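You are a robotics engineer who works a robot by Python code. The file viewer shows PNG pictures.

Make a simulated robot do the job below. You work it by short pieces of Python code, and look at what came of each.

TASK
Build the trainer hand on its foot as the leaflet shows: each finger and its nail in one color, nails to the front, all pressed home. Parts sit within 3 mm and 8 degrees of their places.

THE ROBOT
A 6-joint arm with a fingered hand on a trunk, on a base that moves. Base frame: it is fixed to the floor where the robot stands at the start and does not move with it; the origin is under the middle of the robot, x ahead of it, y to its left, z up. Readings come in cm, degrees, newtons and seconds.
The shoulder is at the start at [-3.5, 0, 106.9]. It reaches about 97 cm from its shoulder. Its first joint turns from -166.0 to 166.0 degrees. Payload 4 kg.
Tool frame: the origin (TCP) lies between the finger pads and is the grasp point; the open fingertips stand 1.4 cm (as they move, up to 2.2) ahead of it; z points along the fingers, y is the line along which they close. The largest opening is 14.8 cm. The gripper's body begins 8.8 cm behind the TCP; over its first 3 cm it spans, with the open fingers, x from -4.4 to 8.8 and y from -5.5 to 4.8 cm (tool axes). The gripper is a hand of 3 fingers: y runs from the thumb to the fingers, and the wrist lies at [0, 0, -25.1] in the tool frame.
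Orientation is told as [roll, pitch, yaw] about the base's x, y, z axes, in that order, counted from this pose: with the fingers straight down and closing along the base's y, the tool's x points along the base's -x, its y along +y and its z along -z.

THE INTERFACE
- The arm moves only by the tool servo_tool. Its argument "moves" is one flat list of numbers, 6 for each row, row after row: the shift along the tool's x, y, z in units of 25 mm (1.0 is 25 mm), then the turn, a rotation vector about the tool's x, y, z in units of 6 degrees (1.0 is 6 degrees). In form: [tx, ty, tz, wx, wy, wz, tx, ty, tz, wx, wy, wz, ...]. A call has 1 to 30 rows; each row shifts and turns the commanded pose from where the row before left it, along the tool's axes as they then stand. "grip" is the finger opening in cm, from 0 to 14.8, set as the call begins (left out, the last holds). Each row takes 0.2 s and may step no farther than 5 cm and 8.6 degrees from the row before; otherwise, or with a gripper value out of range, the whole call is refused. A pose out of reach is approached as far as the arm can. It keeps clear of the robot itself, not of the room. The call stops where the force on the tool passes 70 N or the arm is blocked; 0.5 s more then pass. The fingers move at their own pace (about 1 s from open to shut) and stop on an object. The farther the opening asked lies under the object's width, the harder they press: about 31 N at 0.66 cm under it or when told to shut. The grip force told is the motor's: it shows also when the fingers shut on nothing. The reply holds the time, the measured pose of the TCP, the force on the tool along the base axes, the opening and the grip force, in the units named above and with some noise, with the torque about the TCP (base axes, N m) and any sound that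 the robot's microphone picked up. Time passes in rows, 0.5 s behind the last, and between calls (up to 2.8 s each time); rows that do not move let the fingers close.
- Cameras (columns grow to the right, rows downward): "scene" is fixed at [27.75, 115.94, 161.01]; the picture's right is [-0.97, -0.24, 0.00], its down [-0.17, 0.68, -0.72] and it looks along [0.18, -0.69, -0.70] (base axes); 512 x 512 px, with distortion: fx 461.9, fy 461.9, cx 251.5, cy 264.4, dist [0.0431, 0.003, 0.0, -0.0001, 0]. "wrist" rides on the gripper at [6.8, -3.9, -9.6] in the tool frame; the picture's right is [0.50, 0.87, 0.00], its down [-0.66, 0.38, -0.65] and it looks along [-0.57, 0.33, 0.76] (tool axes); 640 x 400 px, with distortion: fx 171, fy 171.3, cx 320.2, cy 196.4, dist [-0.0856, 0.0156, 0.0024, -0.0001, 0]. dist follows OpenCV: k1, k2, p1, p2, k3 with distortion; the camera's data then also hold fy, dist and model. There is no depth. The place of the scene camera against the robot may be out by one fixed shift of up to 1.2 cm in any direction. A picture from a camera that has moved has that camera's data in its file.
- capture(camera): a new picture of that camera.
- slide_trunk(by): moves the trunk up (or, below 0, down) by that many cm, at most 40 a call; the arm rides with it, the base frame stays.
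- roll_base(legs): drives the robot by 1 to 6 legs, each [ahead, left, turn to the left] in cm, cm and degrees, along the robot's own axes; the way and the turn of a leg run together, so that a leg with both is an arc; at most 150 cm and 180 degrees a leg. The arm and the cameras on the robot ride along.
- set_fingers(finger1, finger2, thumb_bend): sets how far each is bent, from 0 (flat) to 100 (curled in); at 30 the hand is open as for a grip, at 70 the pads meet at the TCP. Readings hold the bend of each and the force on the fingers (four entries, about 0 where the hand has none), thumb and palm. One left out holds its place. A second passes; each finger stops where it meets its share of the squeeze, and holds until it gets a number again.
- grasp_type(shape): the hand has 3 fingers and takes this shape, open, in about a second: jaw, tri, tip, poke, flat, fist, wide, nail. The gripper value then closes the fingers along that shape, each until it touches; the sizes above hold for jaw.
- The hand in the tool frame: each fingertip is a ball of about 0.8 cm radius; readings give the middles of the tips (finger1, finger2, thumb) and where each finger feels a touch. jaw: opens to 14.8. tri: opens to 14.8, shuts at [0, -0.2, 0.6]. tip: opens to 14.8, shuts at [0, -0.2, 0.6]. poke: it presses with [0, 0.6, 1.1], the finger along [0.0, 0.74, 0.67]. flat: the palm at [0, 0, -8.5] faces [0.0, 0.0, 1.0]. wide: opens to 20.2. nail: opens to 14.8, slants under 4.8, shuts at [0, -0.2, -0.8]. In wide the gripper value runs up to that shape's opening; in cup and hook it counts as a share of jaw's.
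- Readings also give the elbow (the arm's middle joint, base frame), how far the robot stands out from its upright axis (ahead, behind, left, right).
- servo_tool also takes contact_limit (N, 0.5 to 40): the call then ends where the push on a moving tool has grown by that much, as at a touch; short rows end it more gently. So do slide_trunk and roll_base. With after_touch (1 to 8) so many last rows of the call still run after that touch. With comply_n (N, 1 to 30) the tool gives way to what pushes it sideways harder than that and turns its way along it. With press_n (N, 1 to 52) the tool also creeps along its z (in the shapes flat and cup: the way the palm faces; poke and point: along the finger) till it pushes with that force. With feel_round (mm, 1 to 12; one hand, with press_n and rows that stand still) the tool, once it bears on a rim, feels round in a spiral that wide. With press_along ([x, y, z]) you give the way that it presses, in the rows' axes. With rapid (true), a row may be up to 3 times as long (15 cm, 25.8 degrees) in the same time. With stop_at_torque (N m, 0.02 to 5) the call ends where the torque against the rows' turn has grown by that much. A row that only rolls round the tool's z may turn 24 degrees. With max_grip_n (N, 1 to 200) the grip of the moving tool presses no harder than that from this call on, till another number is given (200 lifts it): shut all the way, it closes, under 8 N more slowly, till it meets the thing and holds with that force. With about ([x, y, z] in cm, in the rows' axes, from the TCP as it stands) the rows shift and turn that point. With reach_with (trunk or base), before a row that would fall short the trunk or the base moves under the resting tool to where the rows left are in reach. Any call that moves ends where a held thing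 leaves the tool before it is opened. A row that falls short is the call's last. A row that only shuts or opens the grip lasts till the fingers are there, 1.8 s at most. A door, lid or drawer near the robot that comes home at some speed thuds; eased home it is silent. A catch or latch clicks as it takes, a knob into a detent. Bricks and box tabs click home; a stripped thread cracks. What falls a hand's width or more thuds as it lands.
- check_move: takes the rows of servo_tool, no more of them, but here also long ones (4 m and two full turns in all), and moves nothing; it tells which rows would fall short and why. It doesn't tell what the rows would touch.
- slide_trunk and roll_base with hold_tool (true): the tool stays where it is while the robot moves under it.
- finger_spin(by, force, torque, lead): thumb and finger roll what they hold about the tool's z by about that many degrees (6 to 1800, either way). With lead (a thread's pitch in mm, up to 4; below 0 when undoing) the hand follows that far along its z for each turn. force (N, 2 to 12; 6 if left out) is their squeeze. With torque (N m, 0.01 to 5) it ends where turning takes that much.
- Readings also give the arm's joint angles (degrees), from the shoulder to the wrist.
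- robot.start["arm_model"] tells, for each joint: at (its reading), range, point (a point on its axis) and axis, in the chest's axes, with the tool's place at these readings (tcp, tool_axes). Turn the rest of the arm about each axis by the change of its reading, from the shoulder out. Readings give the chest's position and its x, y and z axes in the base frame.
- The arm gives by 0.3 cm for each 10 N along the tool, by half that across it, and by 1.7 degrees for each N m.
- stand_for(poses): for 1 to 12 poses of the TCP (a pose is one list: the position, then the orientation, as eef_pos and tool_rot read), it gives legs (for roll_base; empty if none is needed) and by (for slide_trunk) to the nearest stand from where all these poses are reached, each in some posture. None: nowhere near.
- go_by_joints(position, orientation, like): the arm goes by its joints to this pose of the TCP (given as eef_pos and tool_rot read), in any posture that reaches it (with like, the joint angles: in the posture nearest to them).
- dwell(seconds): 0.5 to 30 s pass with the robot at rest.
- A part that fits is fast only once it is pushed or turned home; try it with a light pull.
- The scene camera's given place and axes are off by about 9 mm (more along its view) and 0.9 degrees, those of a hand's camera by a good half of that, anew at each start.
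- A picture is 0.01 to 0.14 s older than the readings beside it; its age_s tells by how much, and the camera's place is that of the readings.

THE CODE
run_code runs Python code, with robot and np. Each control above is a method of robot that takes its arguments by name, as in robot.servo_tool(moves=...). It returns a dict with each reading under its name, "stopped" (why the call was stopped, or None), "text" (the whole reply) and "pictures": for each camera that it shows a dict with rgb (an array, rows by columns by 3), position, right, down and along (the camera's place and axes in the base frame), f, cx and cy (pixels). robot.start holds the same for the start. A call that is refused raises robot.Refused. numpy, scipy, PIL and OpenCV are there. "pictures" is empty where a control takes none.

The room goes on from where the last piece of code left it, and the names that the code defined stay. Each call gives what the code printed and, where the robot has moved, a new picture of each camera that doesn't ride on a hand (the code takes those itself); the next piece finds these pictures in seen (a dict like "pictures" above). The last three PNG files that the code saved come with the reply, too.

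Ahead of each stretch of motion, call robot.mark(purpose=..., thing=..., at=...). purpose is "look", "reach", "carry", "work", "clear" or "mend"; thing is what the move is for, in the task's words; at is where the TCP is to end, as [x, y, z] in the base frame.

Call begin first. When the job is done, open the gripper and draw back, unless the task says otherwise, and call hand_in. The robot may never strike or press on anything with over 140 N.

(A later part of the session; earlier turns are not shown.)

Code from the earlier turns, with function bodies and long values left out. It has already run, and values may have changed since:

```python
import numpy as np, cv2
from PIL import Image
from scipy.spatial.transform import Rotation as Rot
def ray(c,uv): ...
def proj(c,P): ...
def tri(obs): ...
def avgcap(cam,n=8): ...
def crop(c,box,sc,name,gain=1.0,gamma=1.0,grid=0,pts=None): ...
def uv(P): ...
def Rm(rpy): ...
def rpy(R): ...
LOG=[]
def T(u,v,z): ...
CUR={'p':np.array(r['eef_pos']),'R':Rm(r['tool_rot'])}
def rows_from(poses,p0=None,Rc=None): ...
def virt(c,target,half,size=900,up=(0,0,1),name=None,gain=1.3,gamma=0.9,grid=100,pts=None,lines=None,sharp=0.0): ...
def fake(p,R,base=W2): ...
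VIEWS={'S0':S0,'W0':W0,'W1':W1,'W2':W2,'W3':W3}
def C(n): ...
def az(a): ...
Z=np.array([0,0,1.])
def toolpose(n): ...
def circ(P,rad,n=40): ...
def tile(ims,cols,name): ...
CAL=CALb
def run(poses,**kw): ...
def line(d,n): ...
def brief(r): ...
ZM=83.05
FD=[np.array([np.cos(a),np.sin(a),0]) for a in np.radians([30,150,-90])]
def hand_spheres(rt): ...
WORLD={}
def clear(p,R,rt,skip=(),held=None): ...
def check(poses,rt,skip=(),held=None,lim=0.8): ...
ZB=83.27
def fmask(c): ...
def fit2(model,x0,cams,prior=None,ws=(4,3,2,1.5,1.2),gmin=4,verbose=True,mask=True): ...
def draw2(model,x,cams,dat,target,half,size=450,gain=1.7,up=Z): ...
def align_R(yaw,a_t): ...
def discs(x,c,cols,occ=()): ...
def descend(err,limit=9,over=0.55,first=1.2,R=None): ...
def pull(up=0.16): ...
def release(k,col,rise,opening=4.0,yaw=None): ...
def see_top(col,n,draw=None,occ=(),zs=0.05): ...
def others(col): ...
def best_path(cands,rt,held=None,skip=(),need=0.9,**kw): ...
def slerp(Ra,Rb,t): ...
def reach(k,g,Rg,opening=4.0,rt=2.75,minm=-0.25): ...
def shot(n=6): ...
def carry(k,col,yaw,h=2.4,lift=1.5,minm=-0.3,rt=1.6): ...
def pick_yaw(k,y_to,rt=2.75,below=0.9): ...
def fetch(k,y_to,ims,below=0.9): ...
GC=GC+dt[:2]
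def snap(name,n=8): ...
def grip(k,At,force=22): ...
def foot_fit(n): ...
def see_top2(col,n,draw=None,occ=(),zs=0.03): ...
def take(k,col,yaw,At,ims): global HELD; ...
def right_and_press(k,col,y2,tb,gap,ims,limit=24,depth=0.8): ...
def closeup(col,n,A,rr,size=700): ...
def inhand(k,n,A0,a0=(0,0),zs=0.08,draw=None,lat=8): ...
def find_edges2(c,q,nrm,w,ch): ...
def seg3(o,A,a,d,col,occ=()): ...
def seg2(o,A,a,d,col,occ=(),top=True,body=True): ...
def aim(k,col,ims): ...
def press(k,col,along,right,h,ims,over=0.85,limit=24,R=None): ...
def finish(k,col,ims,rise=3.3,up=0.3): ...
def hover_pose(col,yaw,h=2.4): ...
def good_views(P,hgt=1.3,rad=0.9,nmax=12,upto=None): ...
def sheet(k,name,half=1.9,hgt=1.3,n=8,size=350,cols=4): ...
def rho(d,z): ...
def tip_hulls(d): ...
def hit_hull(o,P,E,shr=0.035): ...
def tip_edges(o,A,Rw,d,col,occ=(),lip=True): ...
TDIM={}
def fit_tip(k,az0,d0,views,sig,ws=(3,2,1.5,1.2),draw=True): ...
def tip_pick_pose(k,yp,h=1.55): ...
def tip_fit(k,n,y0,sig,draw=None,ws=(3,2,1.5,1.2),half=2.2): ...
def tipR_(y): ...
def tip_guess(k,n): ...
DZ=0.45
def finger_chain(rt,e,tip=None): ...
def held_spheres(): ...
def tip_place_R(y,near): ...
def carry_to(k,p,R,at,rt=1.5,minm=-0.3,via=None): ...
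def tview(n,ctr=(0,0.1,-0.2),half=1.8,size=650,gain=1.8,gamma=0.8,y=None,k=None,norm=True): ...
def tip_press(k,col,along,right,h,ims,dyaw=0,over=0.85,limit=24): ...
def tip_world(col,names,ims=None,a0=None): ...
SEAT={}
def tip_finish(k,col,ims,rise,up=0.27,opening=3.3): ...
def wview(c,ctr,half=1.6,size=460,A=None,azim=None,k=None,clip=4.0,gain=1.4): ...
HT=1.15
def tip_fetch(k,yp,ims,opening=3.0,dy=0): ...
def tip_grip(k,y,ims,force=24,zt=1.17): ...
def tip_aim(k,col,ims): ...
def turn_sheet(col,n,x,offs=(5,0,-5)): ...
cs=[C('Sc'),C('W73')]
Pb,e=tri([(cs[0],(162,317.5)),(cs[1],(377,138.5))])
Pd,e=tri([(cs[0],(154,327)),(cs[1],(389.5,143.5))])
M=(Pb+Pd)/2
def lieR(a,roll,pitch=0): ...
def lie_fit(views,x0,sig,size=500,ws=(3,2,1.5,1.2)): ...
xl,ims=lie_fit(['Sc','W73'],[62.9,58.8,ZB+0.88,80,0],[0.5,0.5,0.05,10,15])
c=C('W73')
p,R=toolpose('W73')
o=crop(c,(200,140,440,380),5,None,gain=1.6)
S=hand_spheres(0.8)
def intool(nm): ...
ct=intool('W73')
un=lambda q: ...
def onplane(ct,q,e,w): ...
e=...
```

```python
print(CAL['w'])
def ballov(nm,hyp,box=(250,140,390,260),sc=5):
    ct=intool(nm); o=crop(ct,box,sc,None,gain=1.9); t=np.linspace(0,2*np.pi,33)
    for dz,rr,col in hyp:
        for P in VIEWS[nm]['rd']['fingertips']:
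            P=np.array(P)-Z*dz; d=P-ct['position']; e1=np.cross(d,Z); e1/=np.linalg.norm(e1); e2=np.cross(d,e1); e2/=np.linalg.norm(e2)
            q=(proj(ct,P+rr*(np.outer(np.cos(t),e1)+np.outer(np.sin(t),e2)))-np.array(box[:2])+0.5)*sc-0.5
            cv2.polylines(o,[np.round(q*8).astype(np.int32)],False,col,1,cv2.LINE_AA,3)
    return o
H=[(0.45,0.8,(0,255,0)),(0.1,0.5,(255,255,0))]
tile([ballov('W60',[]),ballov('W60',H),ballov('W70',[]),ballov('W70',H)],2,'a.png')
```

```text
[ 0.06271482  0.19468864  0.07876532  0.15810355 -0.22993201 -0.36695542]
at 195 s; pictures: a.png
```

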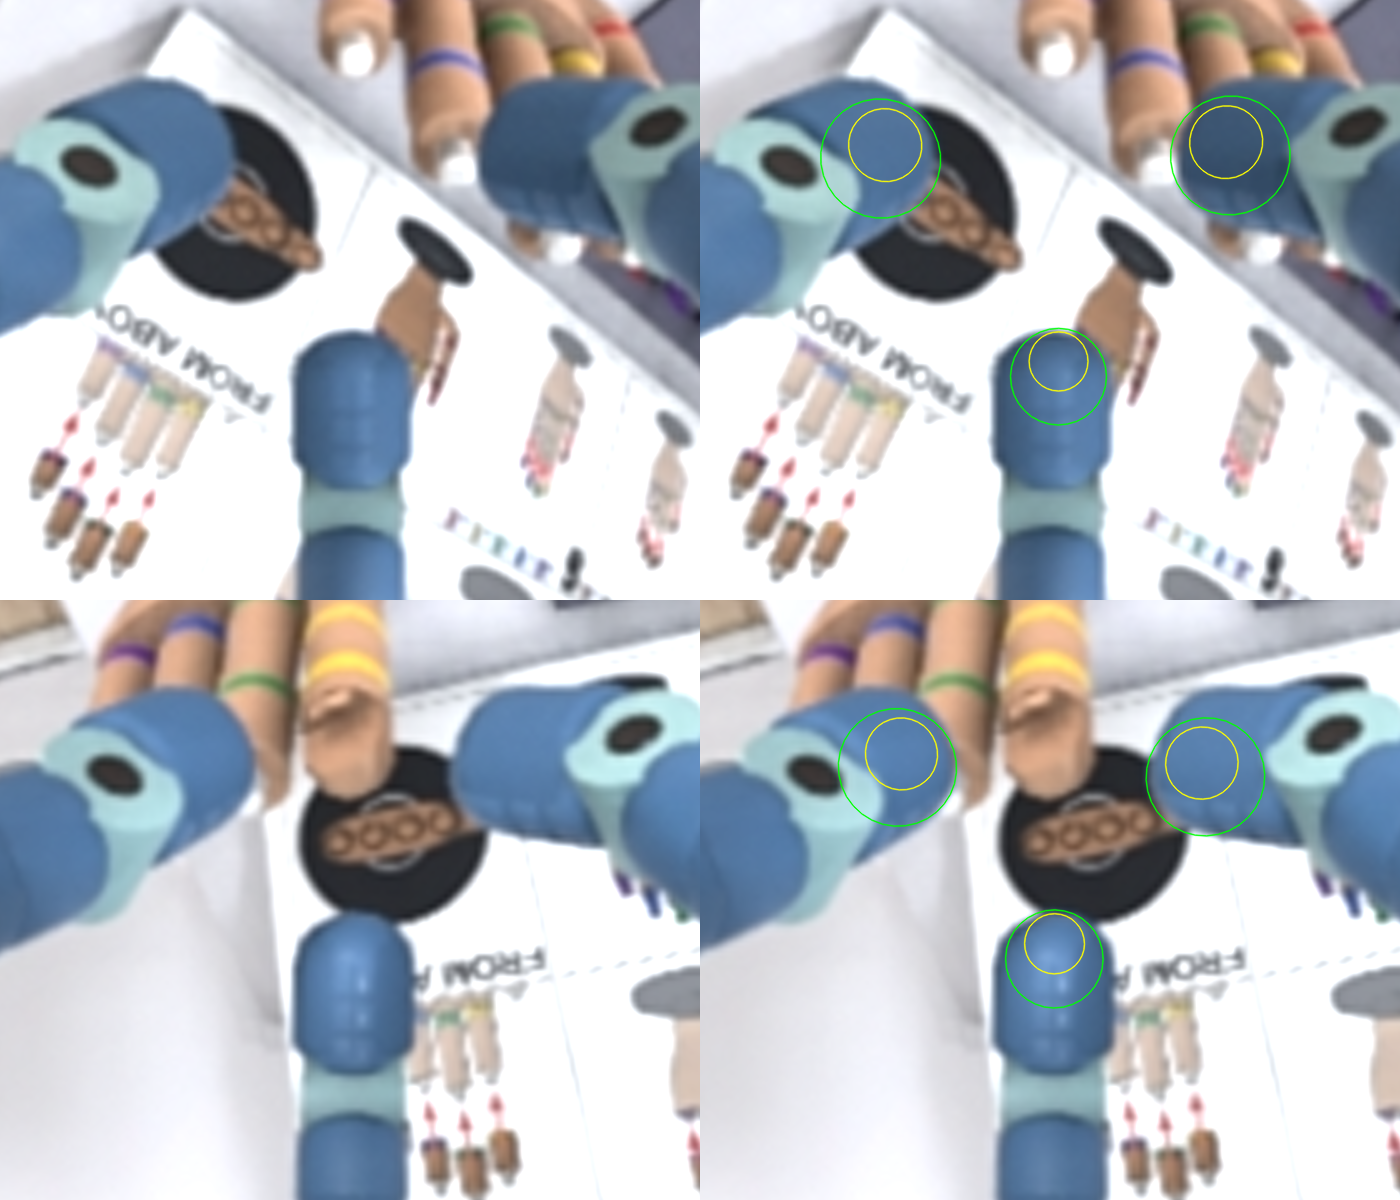

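```python
def discs(nm,w=0.8):
    ct=intool(nm); g=ct['rgb'].astype(float); out=[]
    rt=np.mean([np.hypot(*t[:2]) for t in VIEWS[nm]['rd']['fingertips']])
    for e,i in((FD[2],2),(FD[0],0)):
        r_=np.hypot(*VIEWS[nm]['rd']['fingertips'][i][:2]); row=[r_]
        for (r0,z0,ww,rad) in((r_+1.3,-1.75,0.8,7),(3.6+0.45*r_,-4.4,0.9,14)):
            n=np.cross(Z,e); n*=np.sign(n@ct['position']); q=proj(ct,e*r0+Z*z0+n*ww)
            for it in range(4):
                yy,xx=np.mgrid[0:400,0:640]; m=(np.hypot(xx-q[0],yy-q[1])<rad*(1.5 if it==0 else 1))&(g.max(2)<55)&(g[...,2]<g[...,0]+8)
                if m.sum()>3: q=np.array([xx[m].mean(),yy[m].mean()])
            row+=list(onplane(ct,q,e,ww))+[m.sum()]
        out.append(np.round(row,2).tolist())
    return out
for nm in('W73','W68','W63','W70','W60'): print(nm,discs(nm))
```

```text
W73 [[0.7, 1.68, -1.83, 36.0, 3.93, -4.38, 243.0], [0.81, 2.29, -1.6, 42.0, 3.88, -4.52, 147.0]]
W68 [[1.15, 2.36, -1.91, 36.0, 4.61, -4.45, 283.0], [1.17, 2.94, -1.36, 39.0, 4.44, -4.49, 155.0]]
W63 [[1.35, 2.49, -1.9, 33.0, 4.72, -4.47, 283.0], [1.5, 3.2, -1.42, 38.0, 4.63, -4.54, 158.0]]
W70 [[2.49, 3.51, -1.89, 47.0, 5.49, -4.66, 320.0], [2.35, 4.05, -1.39, 44.0, 5.29, -4.66, 169.0]]
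W60 [[2.75, 3.79, -1.94, 56.0, 5.73, -4.76, 335.0], [2.77, 4.34, -1.47, 63.0, 5.44, -4.73, 208.0]]
at 195 s; pictures: none, as the robot has not moved
```

```python
def finger_chain(rt,e,tip=None):
    th=e[1]<-0.9
    dip=rt+(1.15 if th else 1.65); pip=np.interp(rt,[0.8,1.2,1.5,2.4,2.8,4.4,8.2],[3.95,4.55,4.7,5.4,5.6,6.2,6.4])
    return [e*rt+Z*(0.57-DZ) if tip is None else np.array(tip)-Z*DZ,e*dip-Z*(1.9 if th else 1.42),e*pip-Z*4.55,e*3.7-Z*9.8]
def sh(R): return DZ*(R[:,2]+Z)
_clear0=clear
def clear(p,R,rt,skip=(),held=None): return _clear0(p+sh(R),R,rt,skip,held)
def snap(name,n=8):
    v=avgcap('wrist',n); rd=LOG[-1]; v['rd']={k:x for k,x in rd.items() if k!='pictures'}; v['cmd']=(CUR['p'].copy(),CUR['R'].copy()); VIEWS[name]=v
    p,R=toolpose(name); P=[p,np.array(rd['eef_pos'])]; Rs=[R,Rm(rd['tool_rot'])]
    if np.linalg.norm(CUR['p']-(P[0]+P[1])/2)<0.25 and np.linalg.norm(rd['contact_force'])<2: P.append(CUR['p'])
    Rr=Rot.from_matrix(np.array(Rs)).mean().as_matrix()
    f=fake(np.mean(P,0)+sh(Rr),Rr); v['raw']={k:v[k] for k in('position','right','down','along')}
    for k in('position','right','down','along'): v[k]=f[k]
    return C(name)
def leanR(a,tau):
    """tool y toward azimuth a, body leaning toward a by tau"""
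    t=np.radians(tau); z=-np.cos(t)*Z-np.sin(t)*az(a); y=np.cos(t)*az(a)-np.sin(t)*Z; return np.c_[np.cross(y,z),y,z]
PIN=np.array([0,0.78,0.12])
def pinch_pose(x,tau,h,dz):
    R=leanR(x[3],tau); Q=x[:3]+az(x[3])*h; Q[2]=ZB+0.88+dz; return Q-R@PIN-sh(R),R
WORLD['lying']=[(xl[:3]+az(xl[3])*t-Z*0.88,1.7,0.8) for t in(0.6,1.5,2.3)]
g,Rg=pinch_pose(xl,53,1.3,0.3); print(np.round(g,2),rpy(Rg))
for rt in(2.25,1.55): check([(g,Rg)][:],rt) if 0 else print({k:round(float(d),2) for k,d in clear(g,Rg,rt).items() if d<1.5})
pre=g+Z*1.6
ps,m=best_path([[(CUR['p']*0.55+pre*0.45+Z*(4+u),slerp(CUR['R'],Rg,0.45)),(pre+Z*4,Rg),(pre,Rg)] for u in(0,2,4)],2.25,vmax=3.5,blend=1.8)
print(robot.check_move(moves=rows_from(ps))['text'])
```

```text
[63.17 60.07 84.97] [-53.           0.         -13.00824224]
{'nailP': 1.42, 'pin1_12': 0.61, 'pin2_12': 0.68, 'lying': 0.33, 'mat': 0.2}
{'pin1_12': 0.81, 'pin2_12': 0.56, 'lying': -0.26, 'mat': 0.48}
path rows 10 margin 0.01 {'fingY': 0.55, 'lying': 0.57}
every row is in reach
fingertips at the last pose, as now bent (base frame): [[62.7, 60.0, 86.0], [63.7, 59.6, 86.1], [63.0, 59.3, 86.7]]
at 195 s; pictures: scene
```

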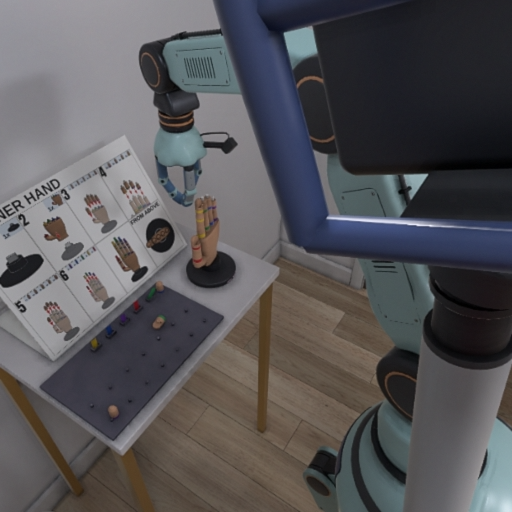

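```python
robot.mark(purpose='mend',thing='green fingertip',at=list(g))
r=run(ps,grip=3.0); brief(r); print(r['fingertips'],r['joint angles'])
n=shot(10); crop(C(n),(0,0,640,400),1.8,'b.png',gain=1.4)
xw,ims=lie_fit([n],xl[:5],[0.4,0.4,0.15,6,15],size=600)
ims.append(virt(C(n),xl[:3]+az(xl[3])*1.4,2.4,600,gain=1.6,sharp=1.0,grid=0)['img']); tile(ims,2,'a.png')
```

```text
t 197.5 pos [63.18, 60.05, 86.6] rot [-53.1, 0.3, -13.0] F [-0.7, -1.1, 0.2] mF None M [0.01, -0.01, -0.05] open 2.96 gf 0.0 heard None stop 
[[1.94, 1.12, 0.59], [-1.99, 1.08, 0.58], [0.01, -2.33, 0.6]] [-22.5, 41.5, 0.0, 94.1, -57.7, 71.6, -34.9]
n [69] mad [0.24] [62.84 59.03 84.32 80.56 30.   -0.    0.01  0.07] [0.11 0.1  0.09 0.96 2.63]
at 197 s; pictures: scene, b.png, a.png
```

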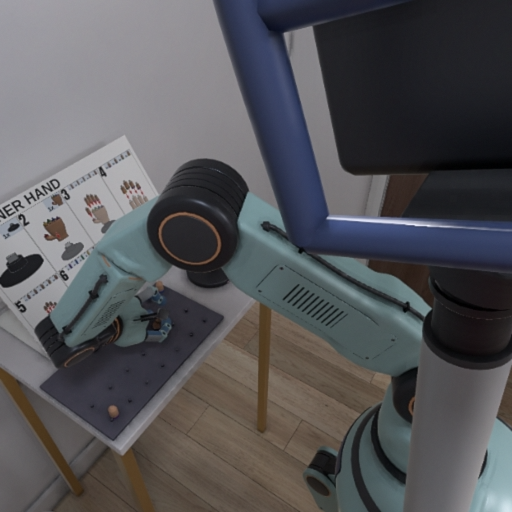

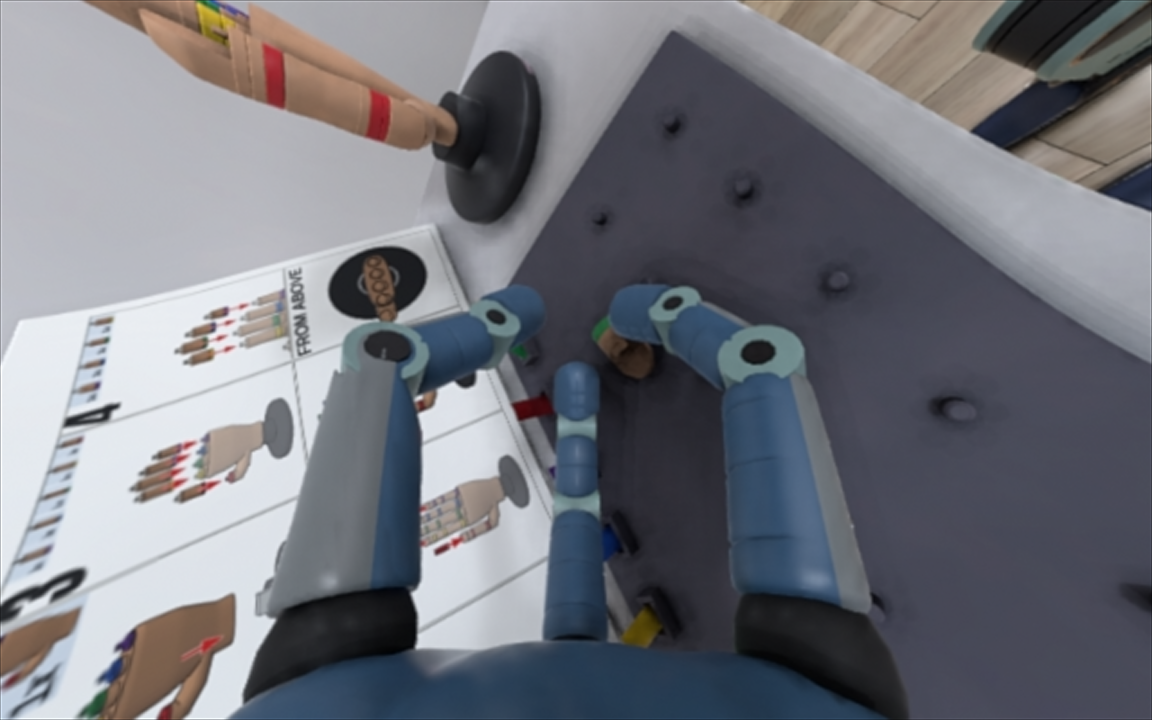

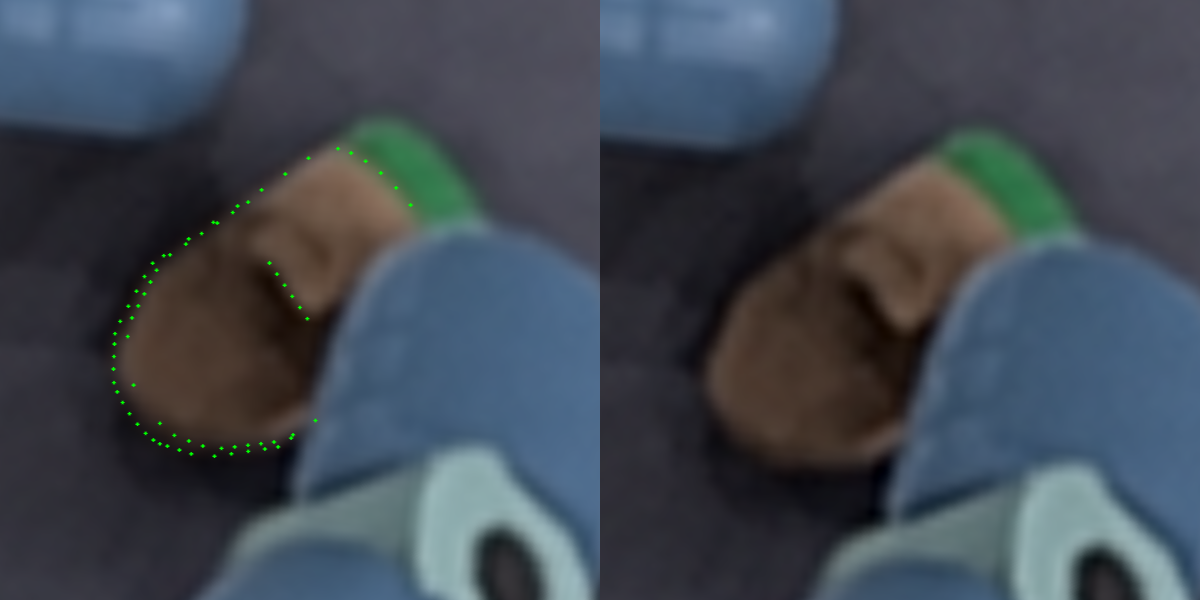

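```python
nL=n; c=C(nL); ims=[]
pins=['pin0_7','pin0_12','pin1_7','pin2_7','pin3_7']
for k in pins: print(k,WORLD[k])
for v in (nL,'W73','W66'):
  for k in pins:
    A=WORLD[k][0][0]; A=np.array([A[0],A[1],ZB]); ims.append(virt(C(v),A+Z*0.2,1.2,260,gain=2.6,sharp=0.5,grid=0,lines=[circ(A,0.3,17),circ(A+Z*0.5,0.3,17)])['img'])
tile(ims,5,'a.png')
xj,ims=lie_fit(['Sc','W73',nL],xl[:5],[0.4,0.4,0.03,6,15],size=450); tile(ims,3,'b.png')
```

```text
pin0_7 [(array([54.28196741, 56.68480109, 83.27      ]), 0.5, 0.28)]
pin0_12 [(array([59.00841482, 55.05363744, 83.27      ]), 0.5, 0.28)]
pin1_7 [(array([55.7500147 , 60.93860376, 83.27      ]), 0.5, 0.28)]
pin2_7 [(array([57.21806198, 65.19240643, 83.27      ]), 0.5, 0.28)]
pin3_7 [(array([58.68610927, 69.4462091 , 83.27      ]), 0.5, 0.28)]
n [86, 52, 64] mad [0.2, 0.18, 0.19] [62.95 58.86 84.18 79.89 23.85  0.01 -0.03  0.06  0.05 -0.07  0.02 -0.06  0.1   0.07] [0.07 0.06 0.03 0.87 2.38]
at 197 s; pictures: a.png, b.png
```

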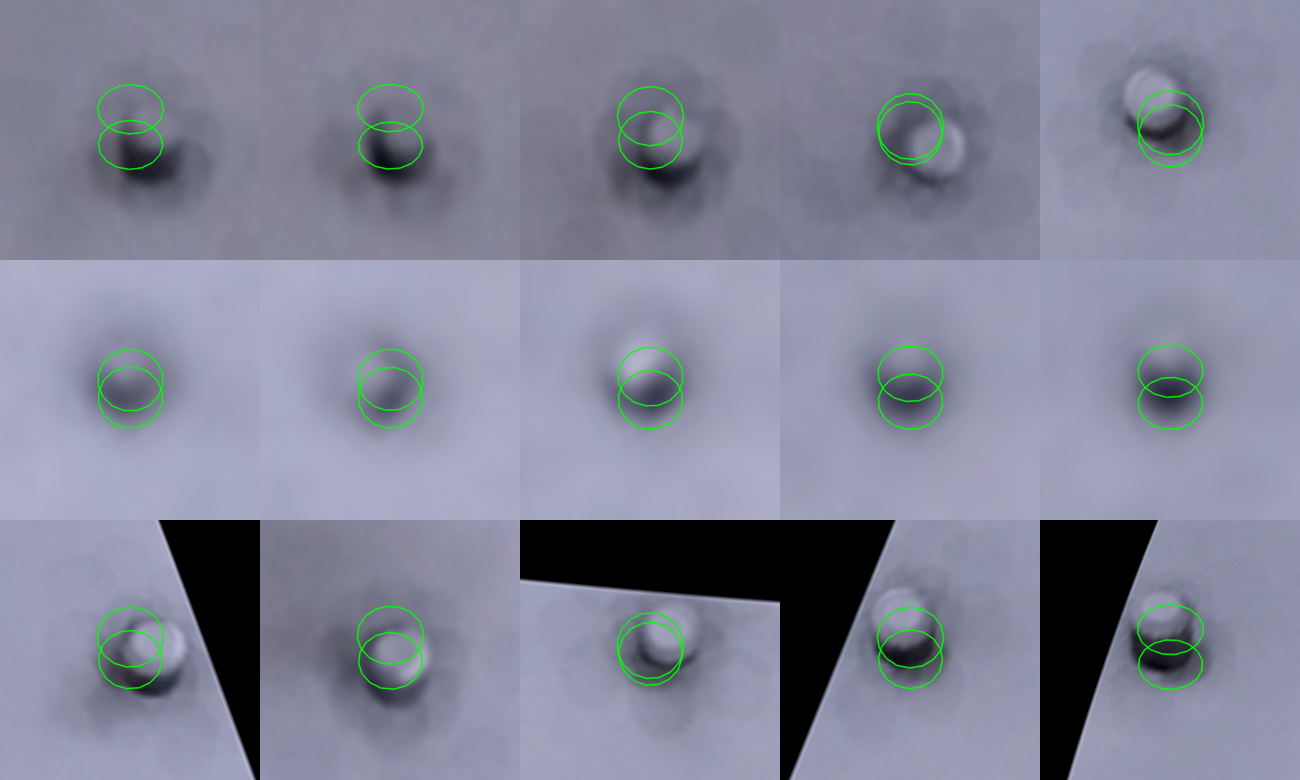

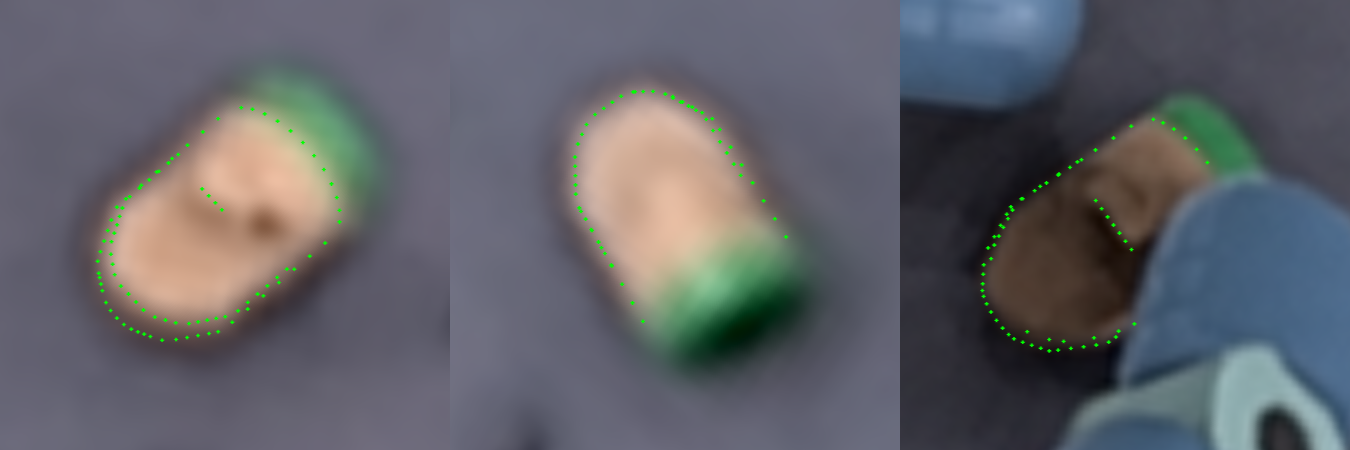

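```python
x=xw; Rw=lieR(x[3],x[4]); A=x[:3]+x[5:8]; d=TDIM['tipG']; t=np.linspace(-1.3,1.3,21)
L=[A+np.c_[d[0]*np.cos(t),d[0]*np.sin(t),0*t+z]@Rw.T for z in(0,1.0,1.25)]
v1=virt(C(nL),A+Rw[:,2]*1.5,1.6,700,up=Rw[:,2],gain=2.6,sharp=1.0,grid=0)['img']
v2=virt(C(nL),A+Rw[:,2]*1.5,1.6,700,up=Rw[:,2],gain=2.6,sharp=1.0,grid=0,lines=L)['img']
tile([v1,v2],2,'a.png')
# side view of the finished thumb and index tips in the same picture
tile([virt(C(nL),SEAT['R']+Z*1.5,2.2,700,gain=1.4,sharp=1.0,grid=0,lines=l)['img'] for l in(None,[circ(SEAT['R']+Z*z,1.0,25) for z in(0,1.25)])],2,'b.png')
```

```text
at 197 s; pictures: a.png, b.png
```

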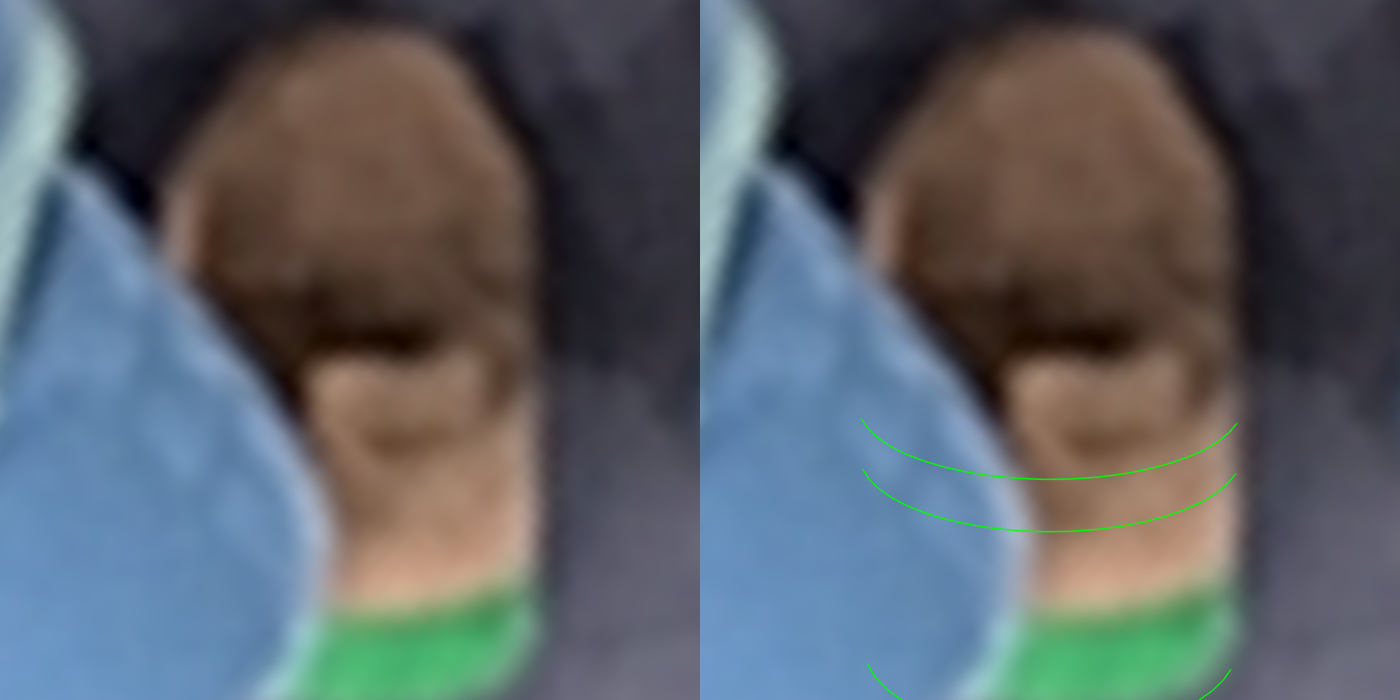

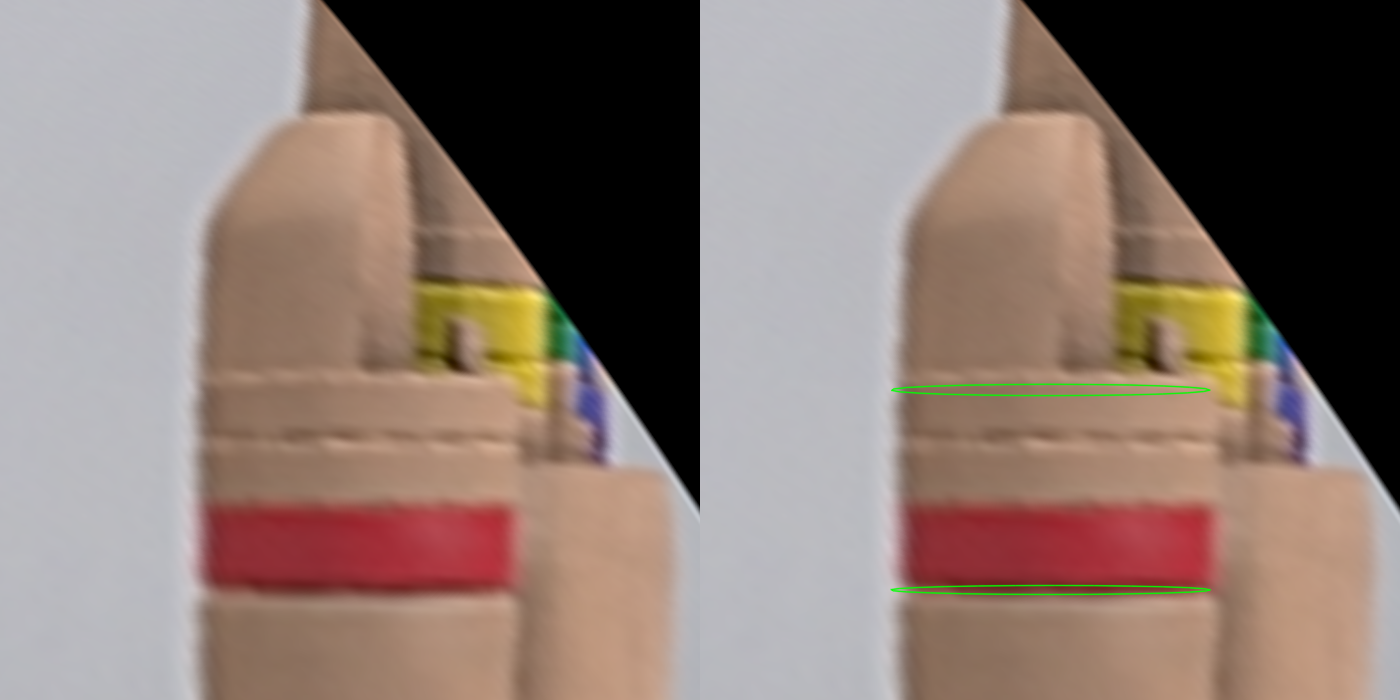

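```python
for k in TDIM: TDIM[k][2]=1.35
xL=np.array([62.87,58.98,84.2,80.0,26.0])
g,Rg=pinch_pose(xL,55,1.17,0.18); print(np.round(g,2),{k:round(float(d),2) for k,d in clear(g,Rg,2.25).items() if d<1.0})
robot.mark(purpose='mend',thing='green fingertip',at=list(g))
p0=CUR['p'].copy()
r=run([(g+Z*1.25,Rg),(g+Z*0.8,Rg),(g+Z*0.4,Rg),(g+Z*0.15,Rg),(g,Rg)],contact_limit=3); brief(r); print(r['finger forces'],r.get('touch'))
n=shot(10); crop(C(n),(200,100,440,300),5,'b.png',gain=1.9)
xw,ims=lie_fit([n],xL,[0.3,0.3,0.15,4,8],size=600); tile(ims,1,'a.png')
p,R=toolpose(n); Rw=lieR(xw[3],xw[4]); A=xw[:3]+xw[5:8]
for t in r['fingertips']: P=p+R@(np.array(t)-Z*DZ); print('tip rel (along, toward robot, up)',np.round([(P-A)@az(xw[3]),(P-A)@np.cross(Z,az(xw[3])),(P-A)[2]],2))
```

```text
[63.08 60.15 84.85] {'pin1_12': 0.46, 'pin2_12': 0.85, 'lying': 0.21, 'mat': 0.08}
t 198.8 pos [63.08, 60.09, 85.1] rot [-54.9, -0.1, -9.9] F [0.2, 0.4, 1.4] mF None M [0.0, 0.0, 0.01] open 2.97 gf 0.1 heard None stop 
[0.8, 0.5, 0.0, 0.0, 0.1, 0.1] [[2.22, 1.81, 1.13], [-2.29, 1.84, 1.07], None]
n [59] mad [0.34] [62.8  59.09 84.36 80.88 30.77 -0.01  0.01  0.07] [0.1  0.1  0.09 0.98 2.99]
tip rel (along, toward robot, up) [ 1.23  1.84 -0.32]
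tip rel (along, toward robot, up) [ 1.16 -2.09 -0.28]
tip rel (along, toward robot, up) [-0.79 -0.06  2.5 ]
at 199 s; pictures: scene, b.png, a.png
```

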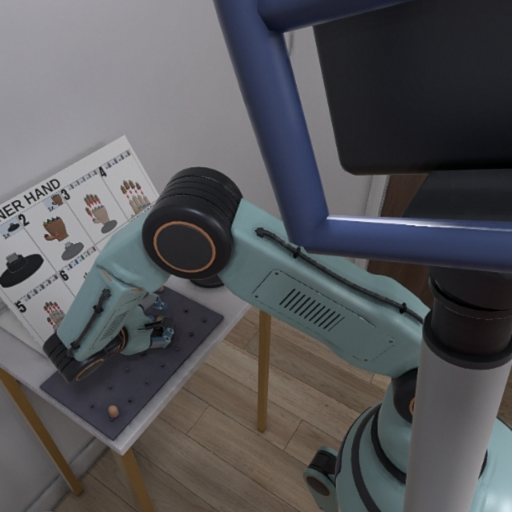

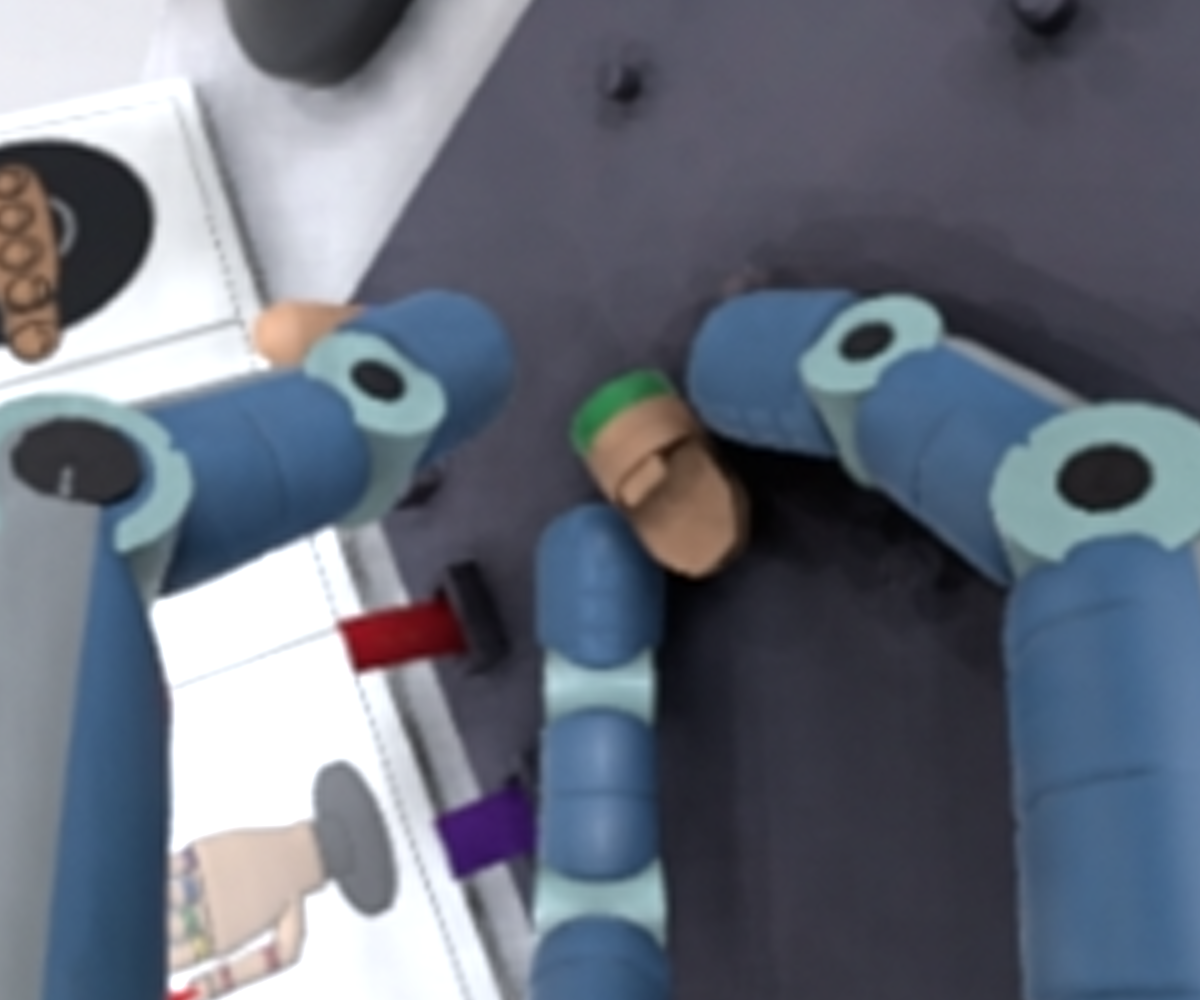

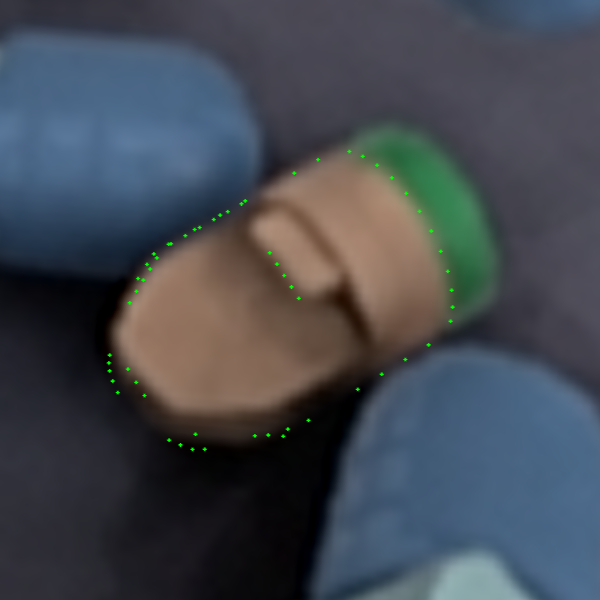

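```python
print(LOG[-1]['text'][-300:], CUR['p'])
r=run(line(Z*0,1)*3,grip=0.0,max_grip_n=9); brief(r); print(r['fingertips'],r['finger forces'],r.get('touch'),r['bend'])
n=shot(10); crop(C(n),(200,100,440,300),5,'b.png',gain=1.9)
xw,ims=lie_fit([n],[62.87,59.0,84.25,80.5,29],[0.3,0.3,0.15,6,10],size=600); tile(ims,1,'a.png')
p,R=toolpose(n); Rw=lieR(xw[3],xw[4]); A=xw[:3]+xw[5:8]
for t in r['fingertips']: P=p+R@(np.array(t)-Z*DZ); print('tip rel (along, toward robot, up)',np.round([(P-A)@az(xw[3]),(P-A)@np.cross(Z,az(xw[3])),(P-A)[2]],2))
```

```text
ow a turn about the tool's z of: [200.0, -140.0]
trunk travel left (down, up): [-22.1, 9.6]
robot x, y, heading: [17.5, 74.34, -18.8]
stands out: [53.7, 30.4, 33.5, 26.0]
chest position: [10.78, 76.79, 107.29]
chest axes: [[0.9335, -0.3155, -0.1705], [0.3201, 0.9474, 0.0], [0.1615, -0.0546, 0.9854]] [63.0765592  60.15145546 84.84587716]
t 200.8 pos [63.09, 60.11, 85.11] rot [-54.8, 0.0, -9.9] F [0.0, -0.3, -0.4] mF [0.16, 0.09, 0.46] M [-0.01, 0.02, 0.01] open 0.97 gf 9.1 heard None stop 
[[1.52, 0.73, 0.51], [-1.26, 0.49, 0.53], [0.02, -0.36, 0.4]] [6.0, 5.5, 0.1, 0.0, 4.3, 0.0] [[0.88, 0.79, 0.56], [-0.71, 0.69, 0.66], [0.12, 0.16, 0.63]] [66.0, 68.0, 72.0]
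n [50] mad [0.22] [62.61 59.24 84.33 76.13 30.84 -0.03  0.03  0.03] [0.13 0.1  0.11 1.47 2.64]
tip rel (along, toward robot, up) [0.85 1.25 0.12]
tip rel (along, toward robot, up) [ 0.89 -1.53  0.31]
tip rel (along, toward robot, up) [ 0.42 -0.28  1.08]
at 201 s; pictures: scene, b.png, a.png
```

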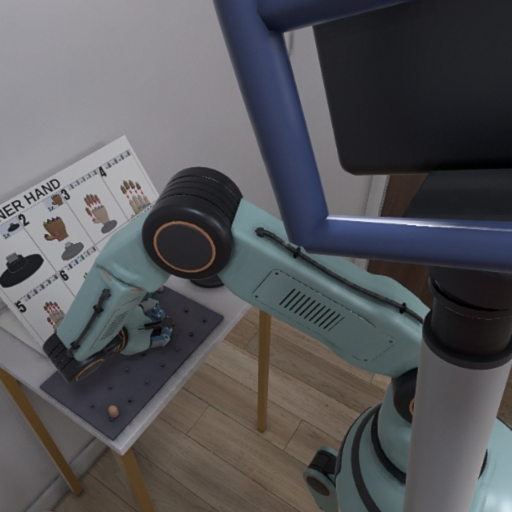

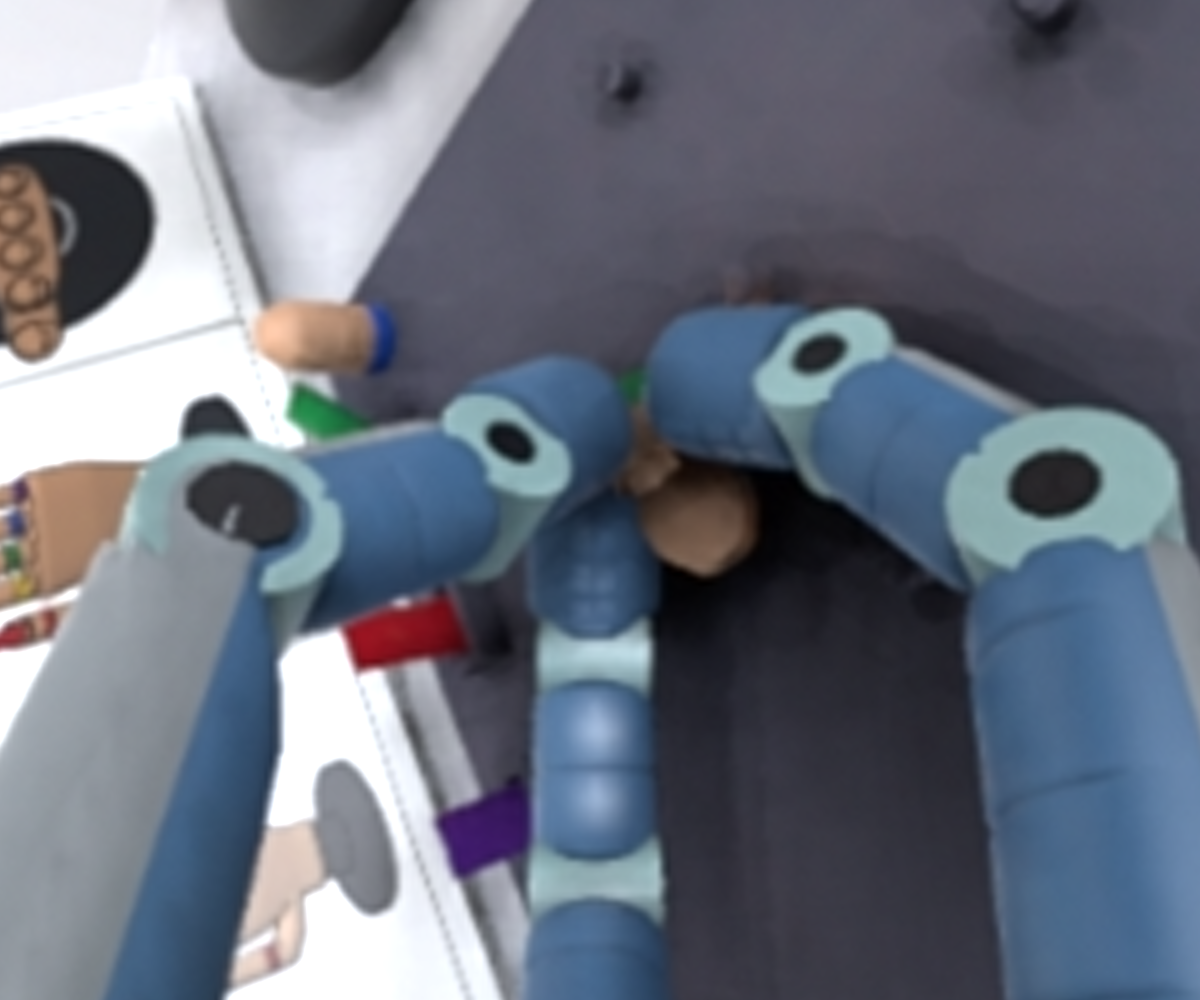

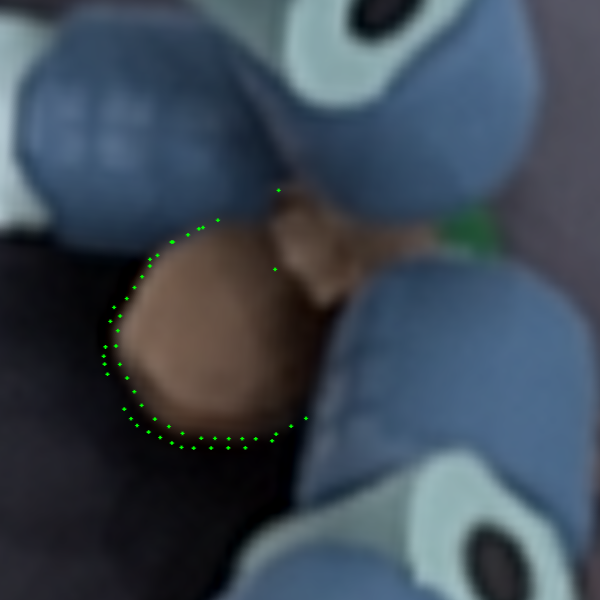

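```python
robot.mark(purpose='mend',thing='green fingertip',at=list(T(28.5,15.5,84.9)))
r=robot.set_fingers(thumb_bend=71); LOG.append(r); brief(r); print(r['fingertips'],r['finger forces'],r.get('touch'),r['bend'])
WORLD.pop('lying')
assert min(r['finger forces'][:2])>3
p0=np.array([*CUR['p'][:2],85.1]); R0=CUR['R'].copy(); R1=leanR(80,-16); PN=np.array([0.1,0.65,0.55])
Q0=p0+R0@PN; Q1=T(28.5,15.5,82.95+1.25+0.9)
ps=[]
for f,t,h in zip([0,0.05,0.15,0.3,0.45,0.6,0.75,0.88,0.96,1,1],[55,52,45,37,29,21,13,5,-3,-10,-16],[0.5,1.1,1.5,1.7,1.7,1.7,1.6,1.5,1.4,1.3,Q1[2]-Q0[2]]):
    Rk=leanR(80,t); Q=Q0+(Q1-Q0)*f; Q[2]=Q0[2]+h; ps.append((Q-Rk@PN,Rk))
check(ps,1.5)
r=run(ps); brief(r); print(r['fingertips'],r['finger forces'],r.get('touch'),r['bend'])
n=shot(10); crop(C(n),(200,100,440,300),5,'b.png',gain=1.9)
VIEWS['Sd']=avgcap('scene',10); crop(C('Sd'),(110,270,210,350),10,'a.png',gain=1.8)
```

```text
t 201.7 pos [63.07, 60.09, 85.09] rot [-54.8, 0.0, -10.0] F [0.0, 0.3, 0.7] mF [0.17, -0.01, 0.27] M [-0.03, 0.0, 0.01] open 0.49 gf 5.4 heard None stop 
[[1.48, 0.62, 0.45], [-1.32, 0.55, 0.51], [-0.05, -0.87, 0.51]] [5.0, 4.8, 0.1, 0.0, 0.8, 0.0] [[1.04, 0.7, 0.53], [-0.7, 0.7, 0.55], [0.0, -0.11, 0.82]] [66.0, 68.0, 69.0]
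clearance {'mat': 0.76}
t 204.4 pos [64.48, 59.37, 85.46] rot [16.0, 0.3, -9.8] F [0.0, -0.5, -0.5] mF None M [-0.01, 0.02, -0.01] open 0.49 gf 4.5 heard None stop 
[[1.48, 0.62, 0.45], [-1.26, 0.44, 0.45], [-0.01, -0.67, 0.42]] [4.8, 4.5, 0.0, 0.0, 0.8, 0.0] [[1.0, 0.71, 0.47], [-0.71, 0.69, 0.66], [0.16, -0.16, 0.7]] [66.0, 68.0, 69.0]
at 204 s; pictures: scene, b.png, a.png
```

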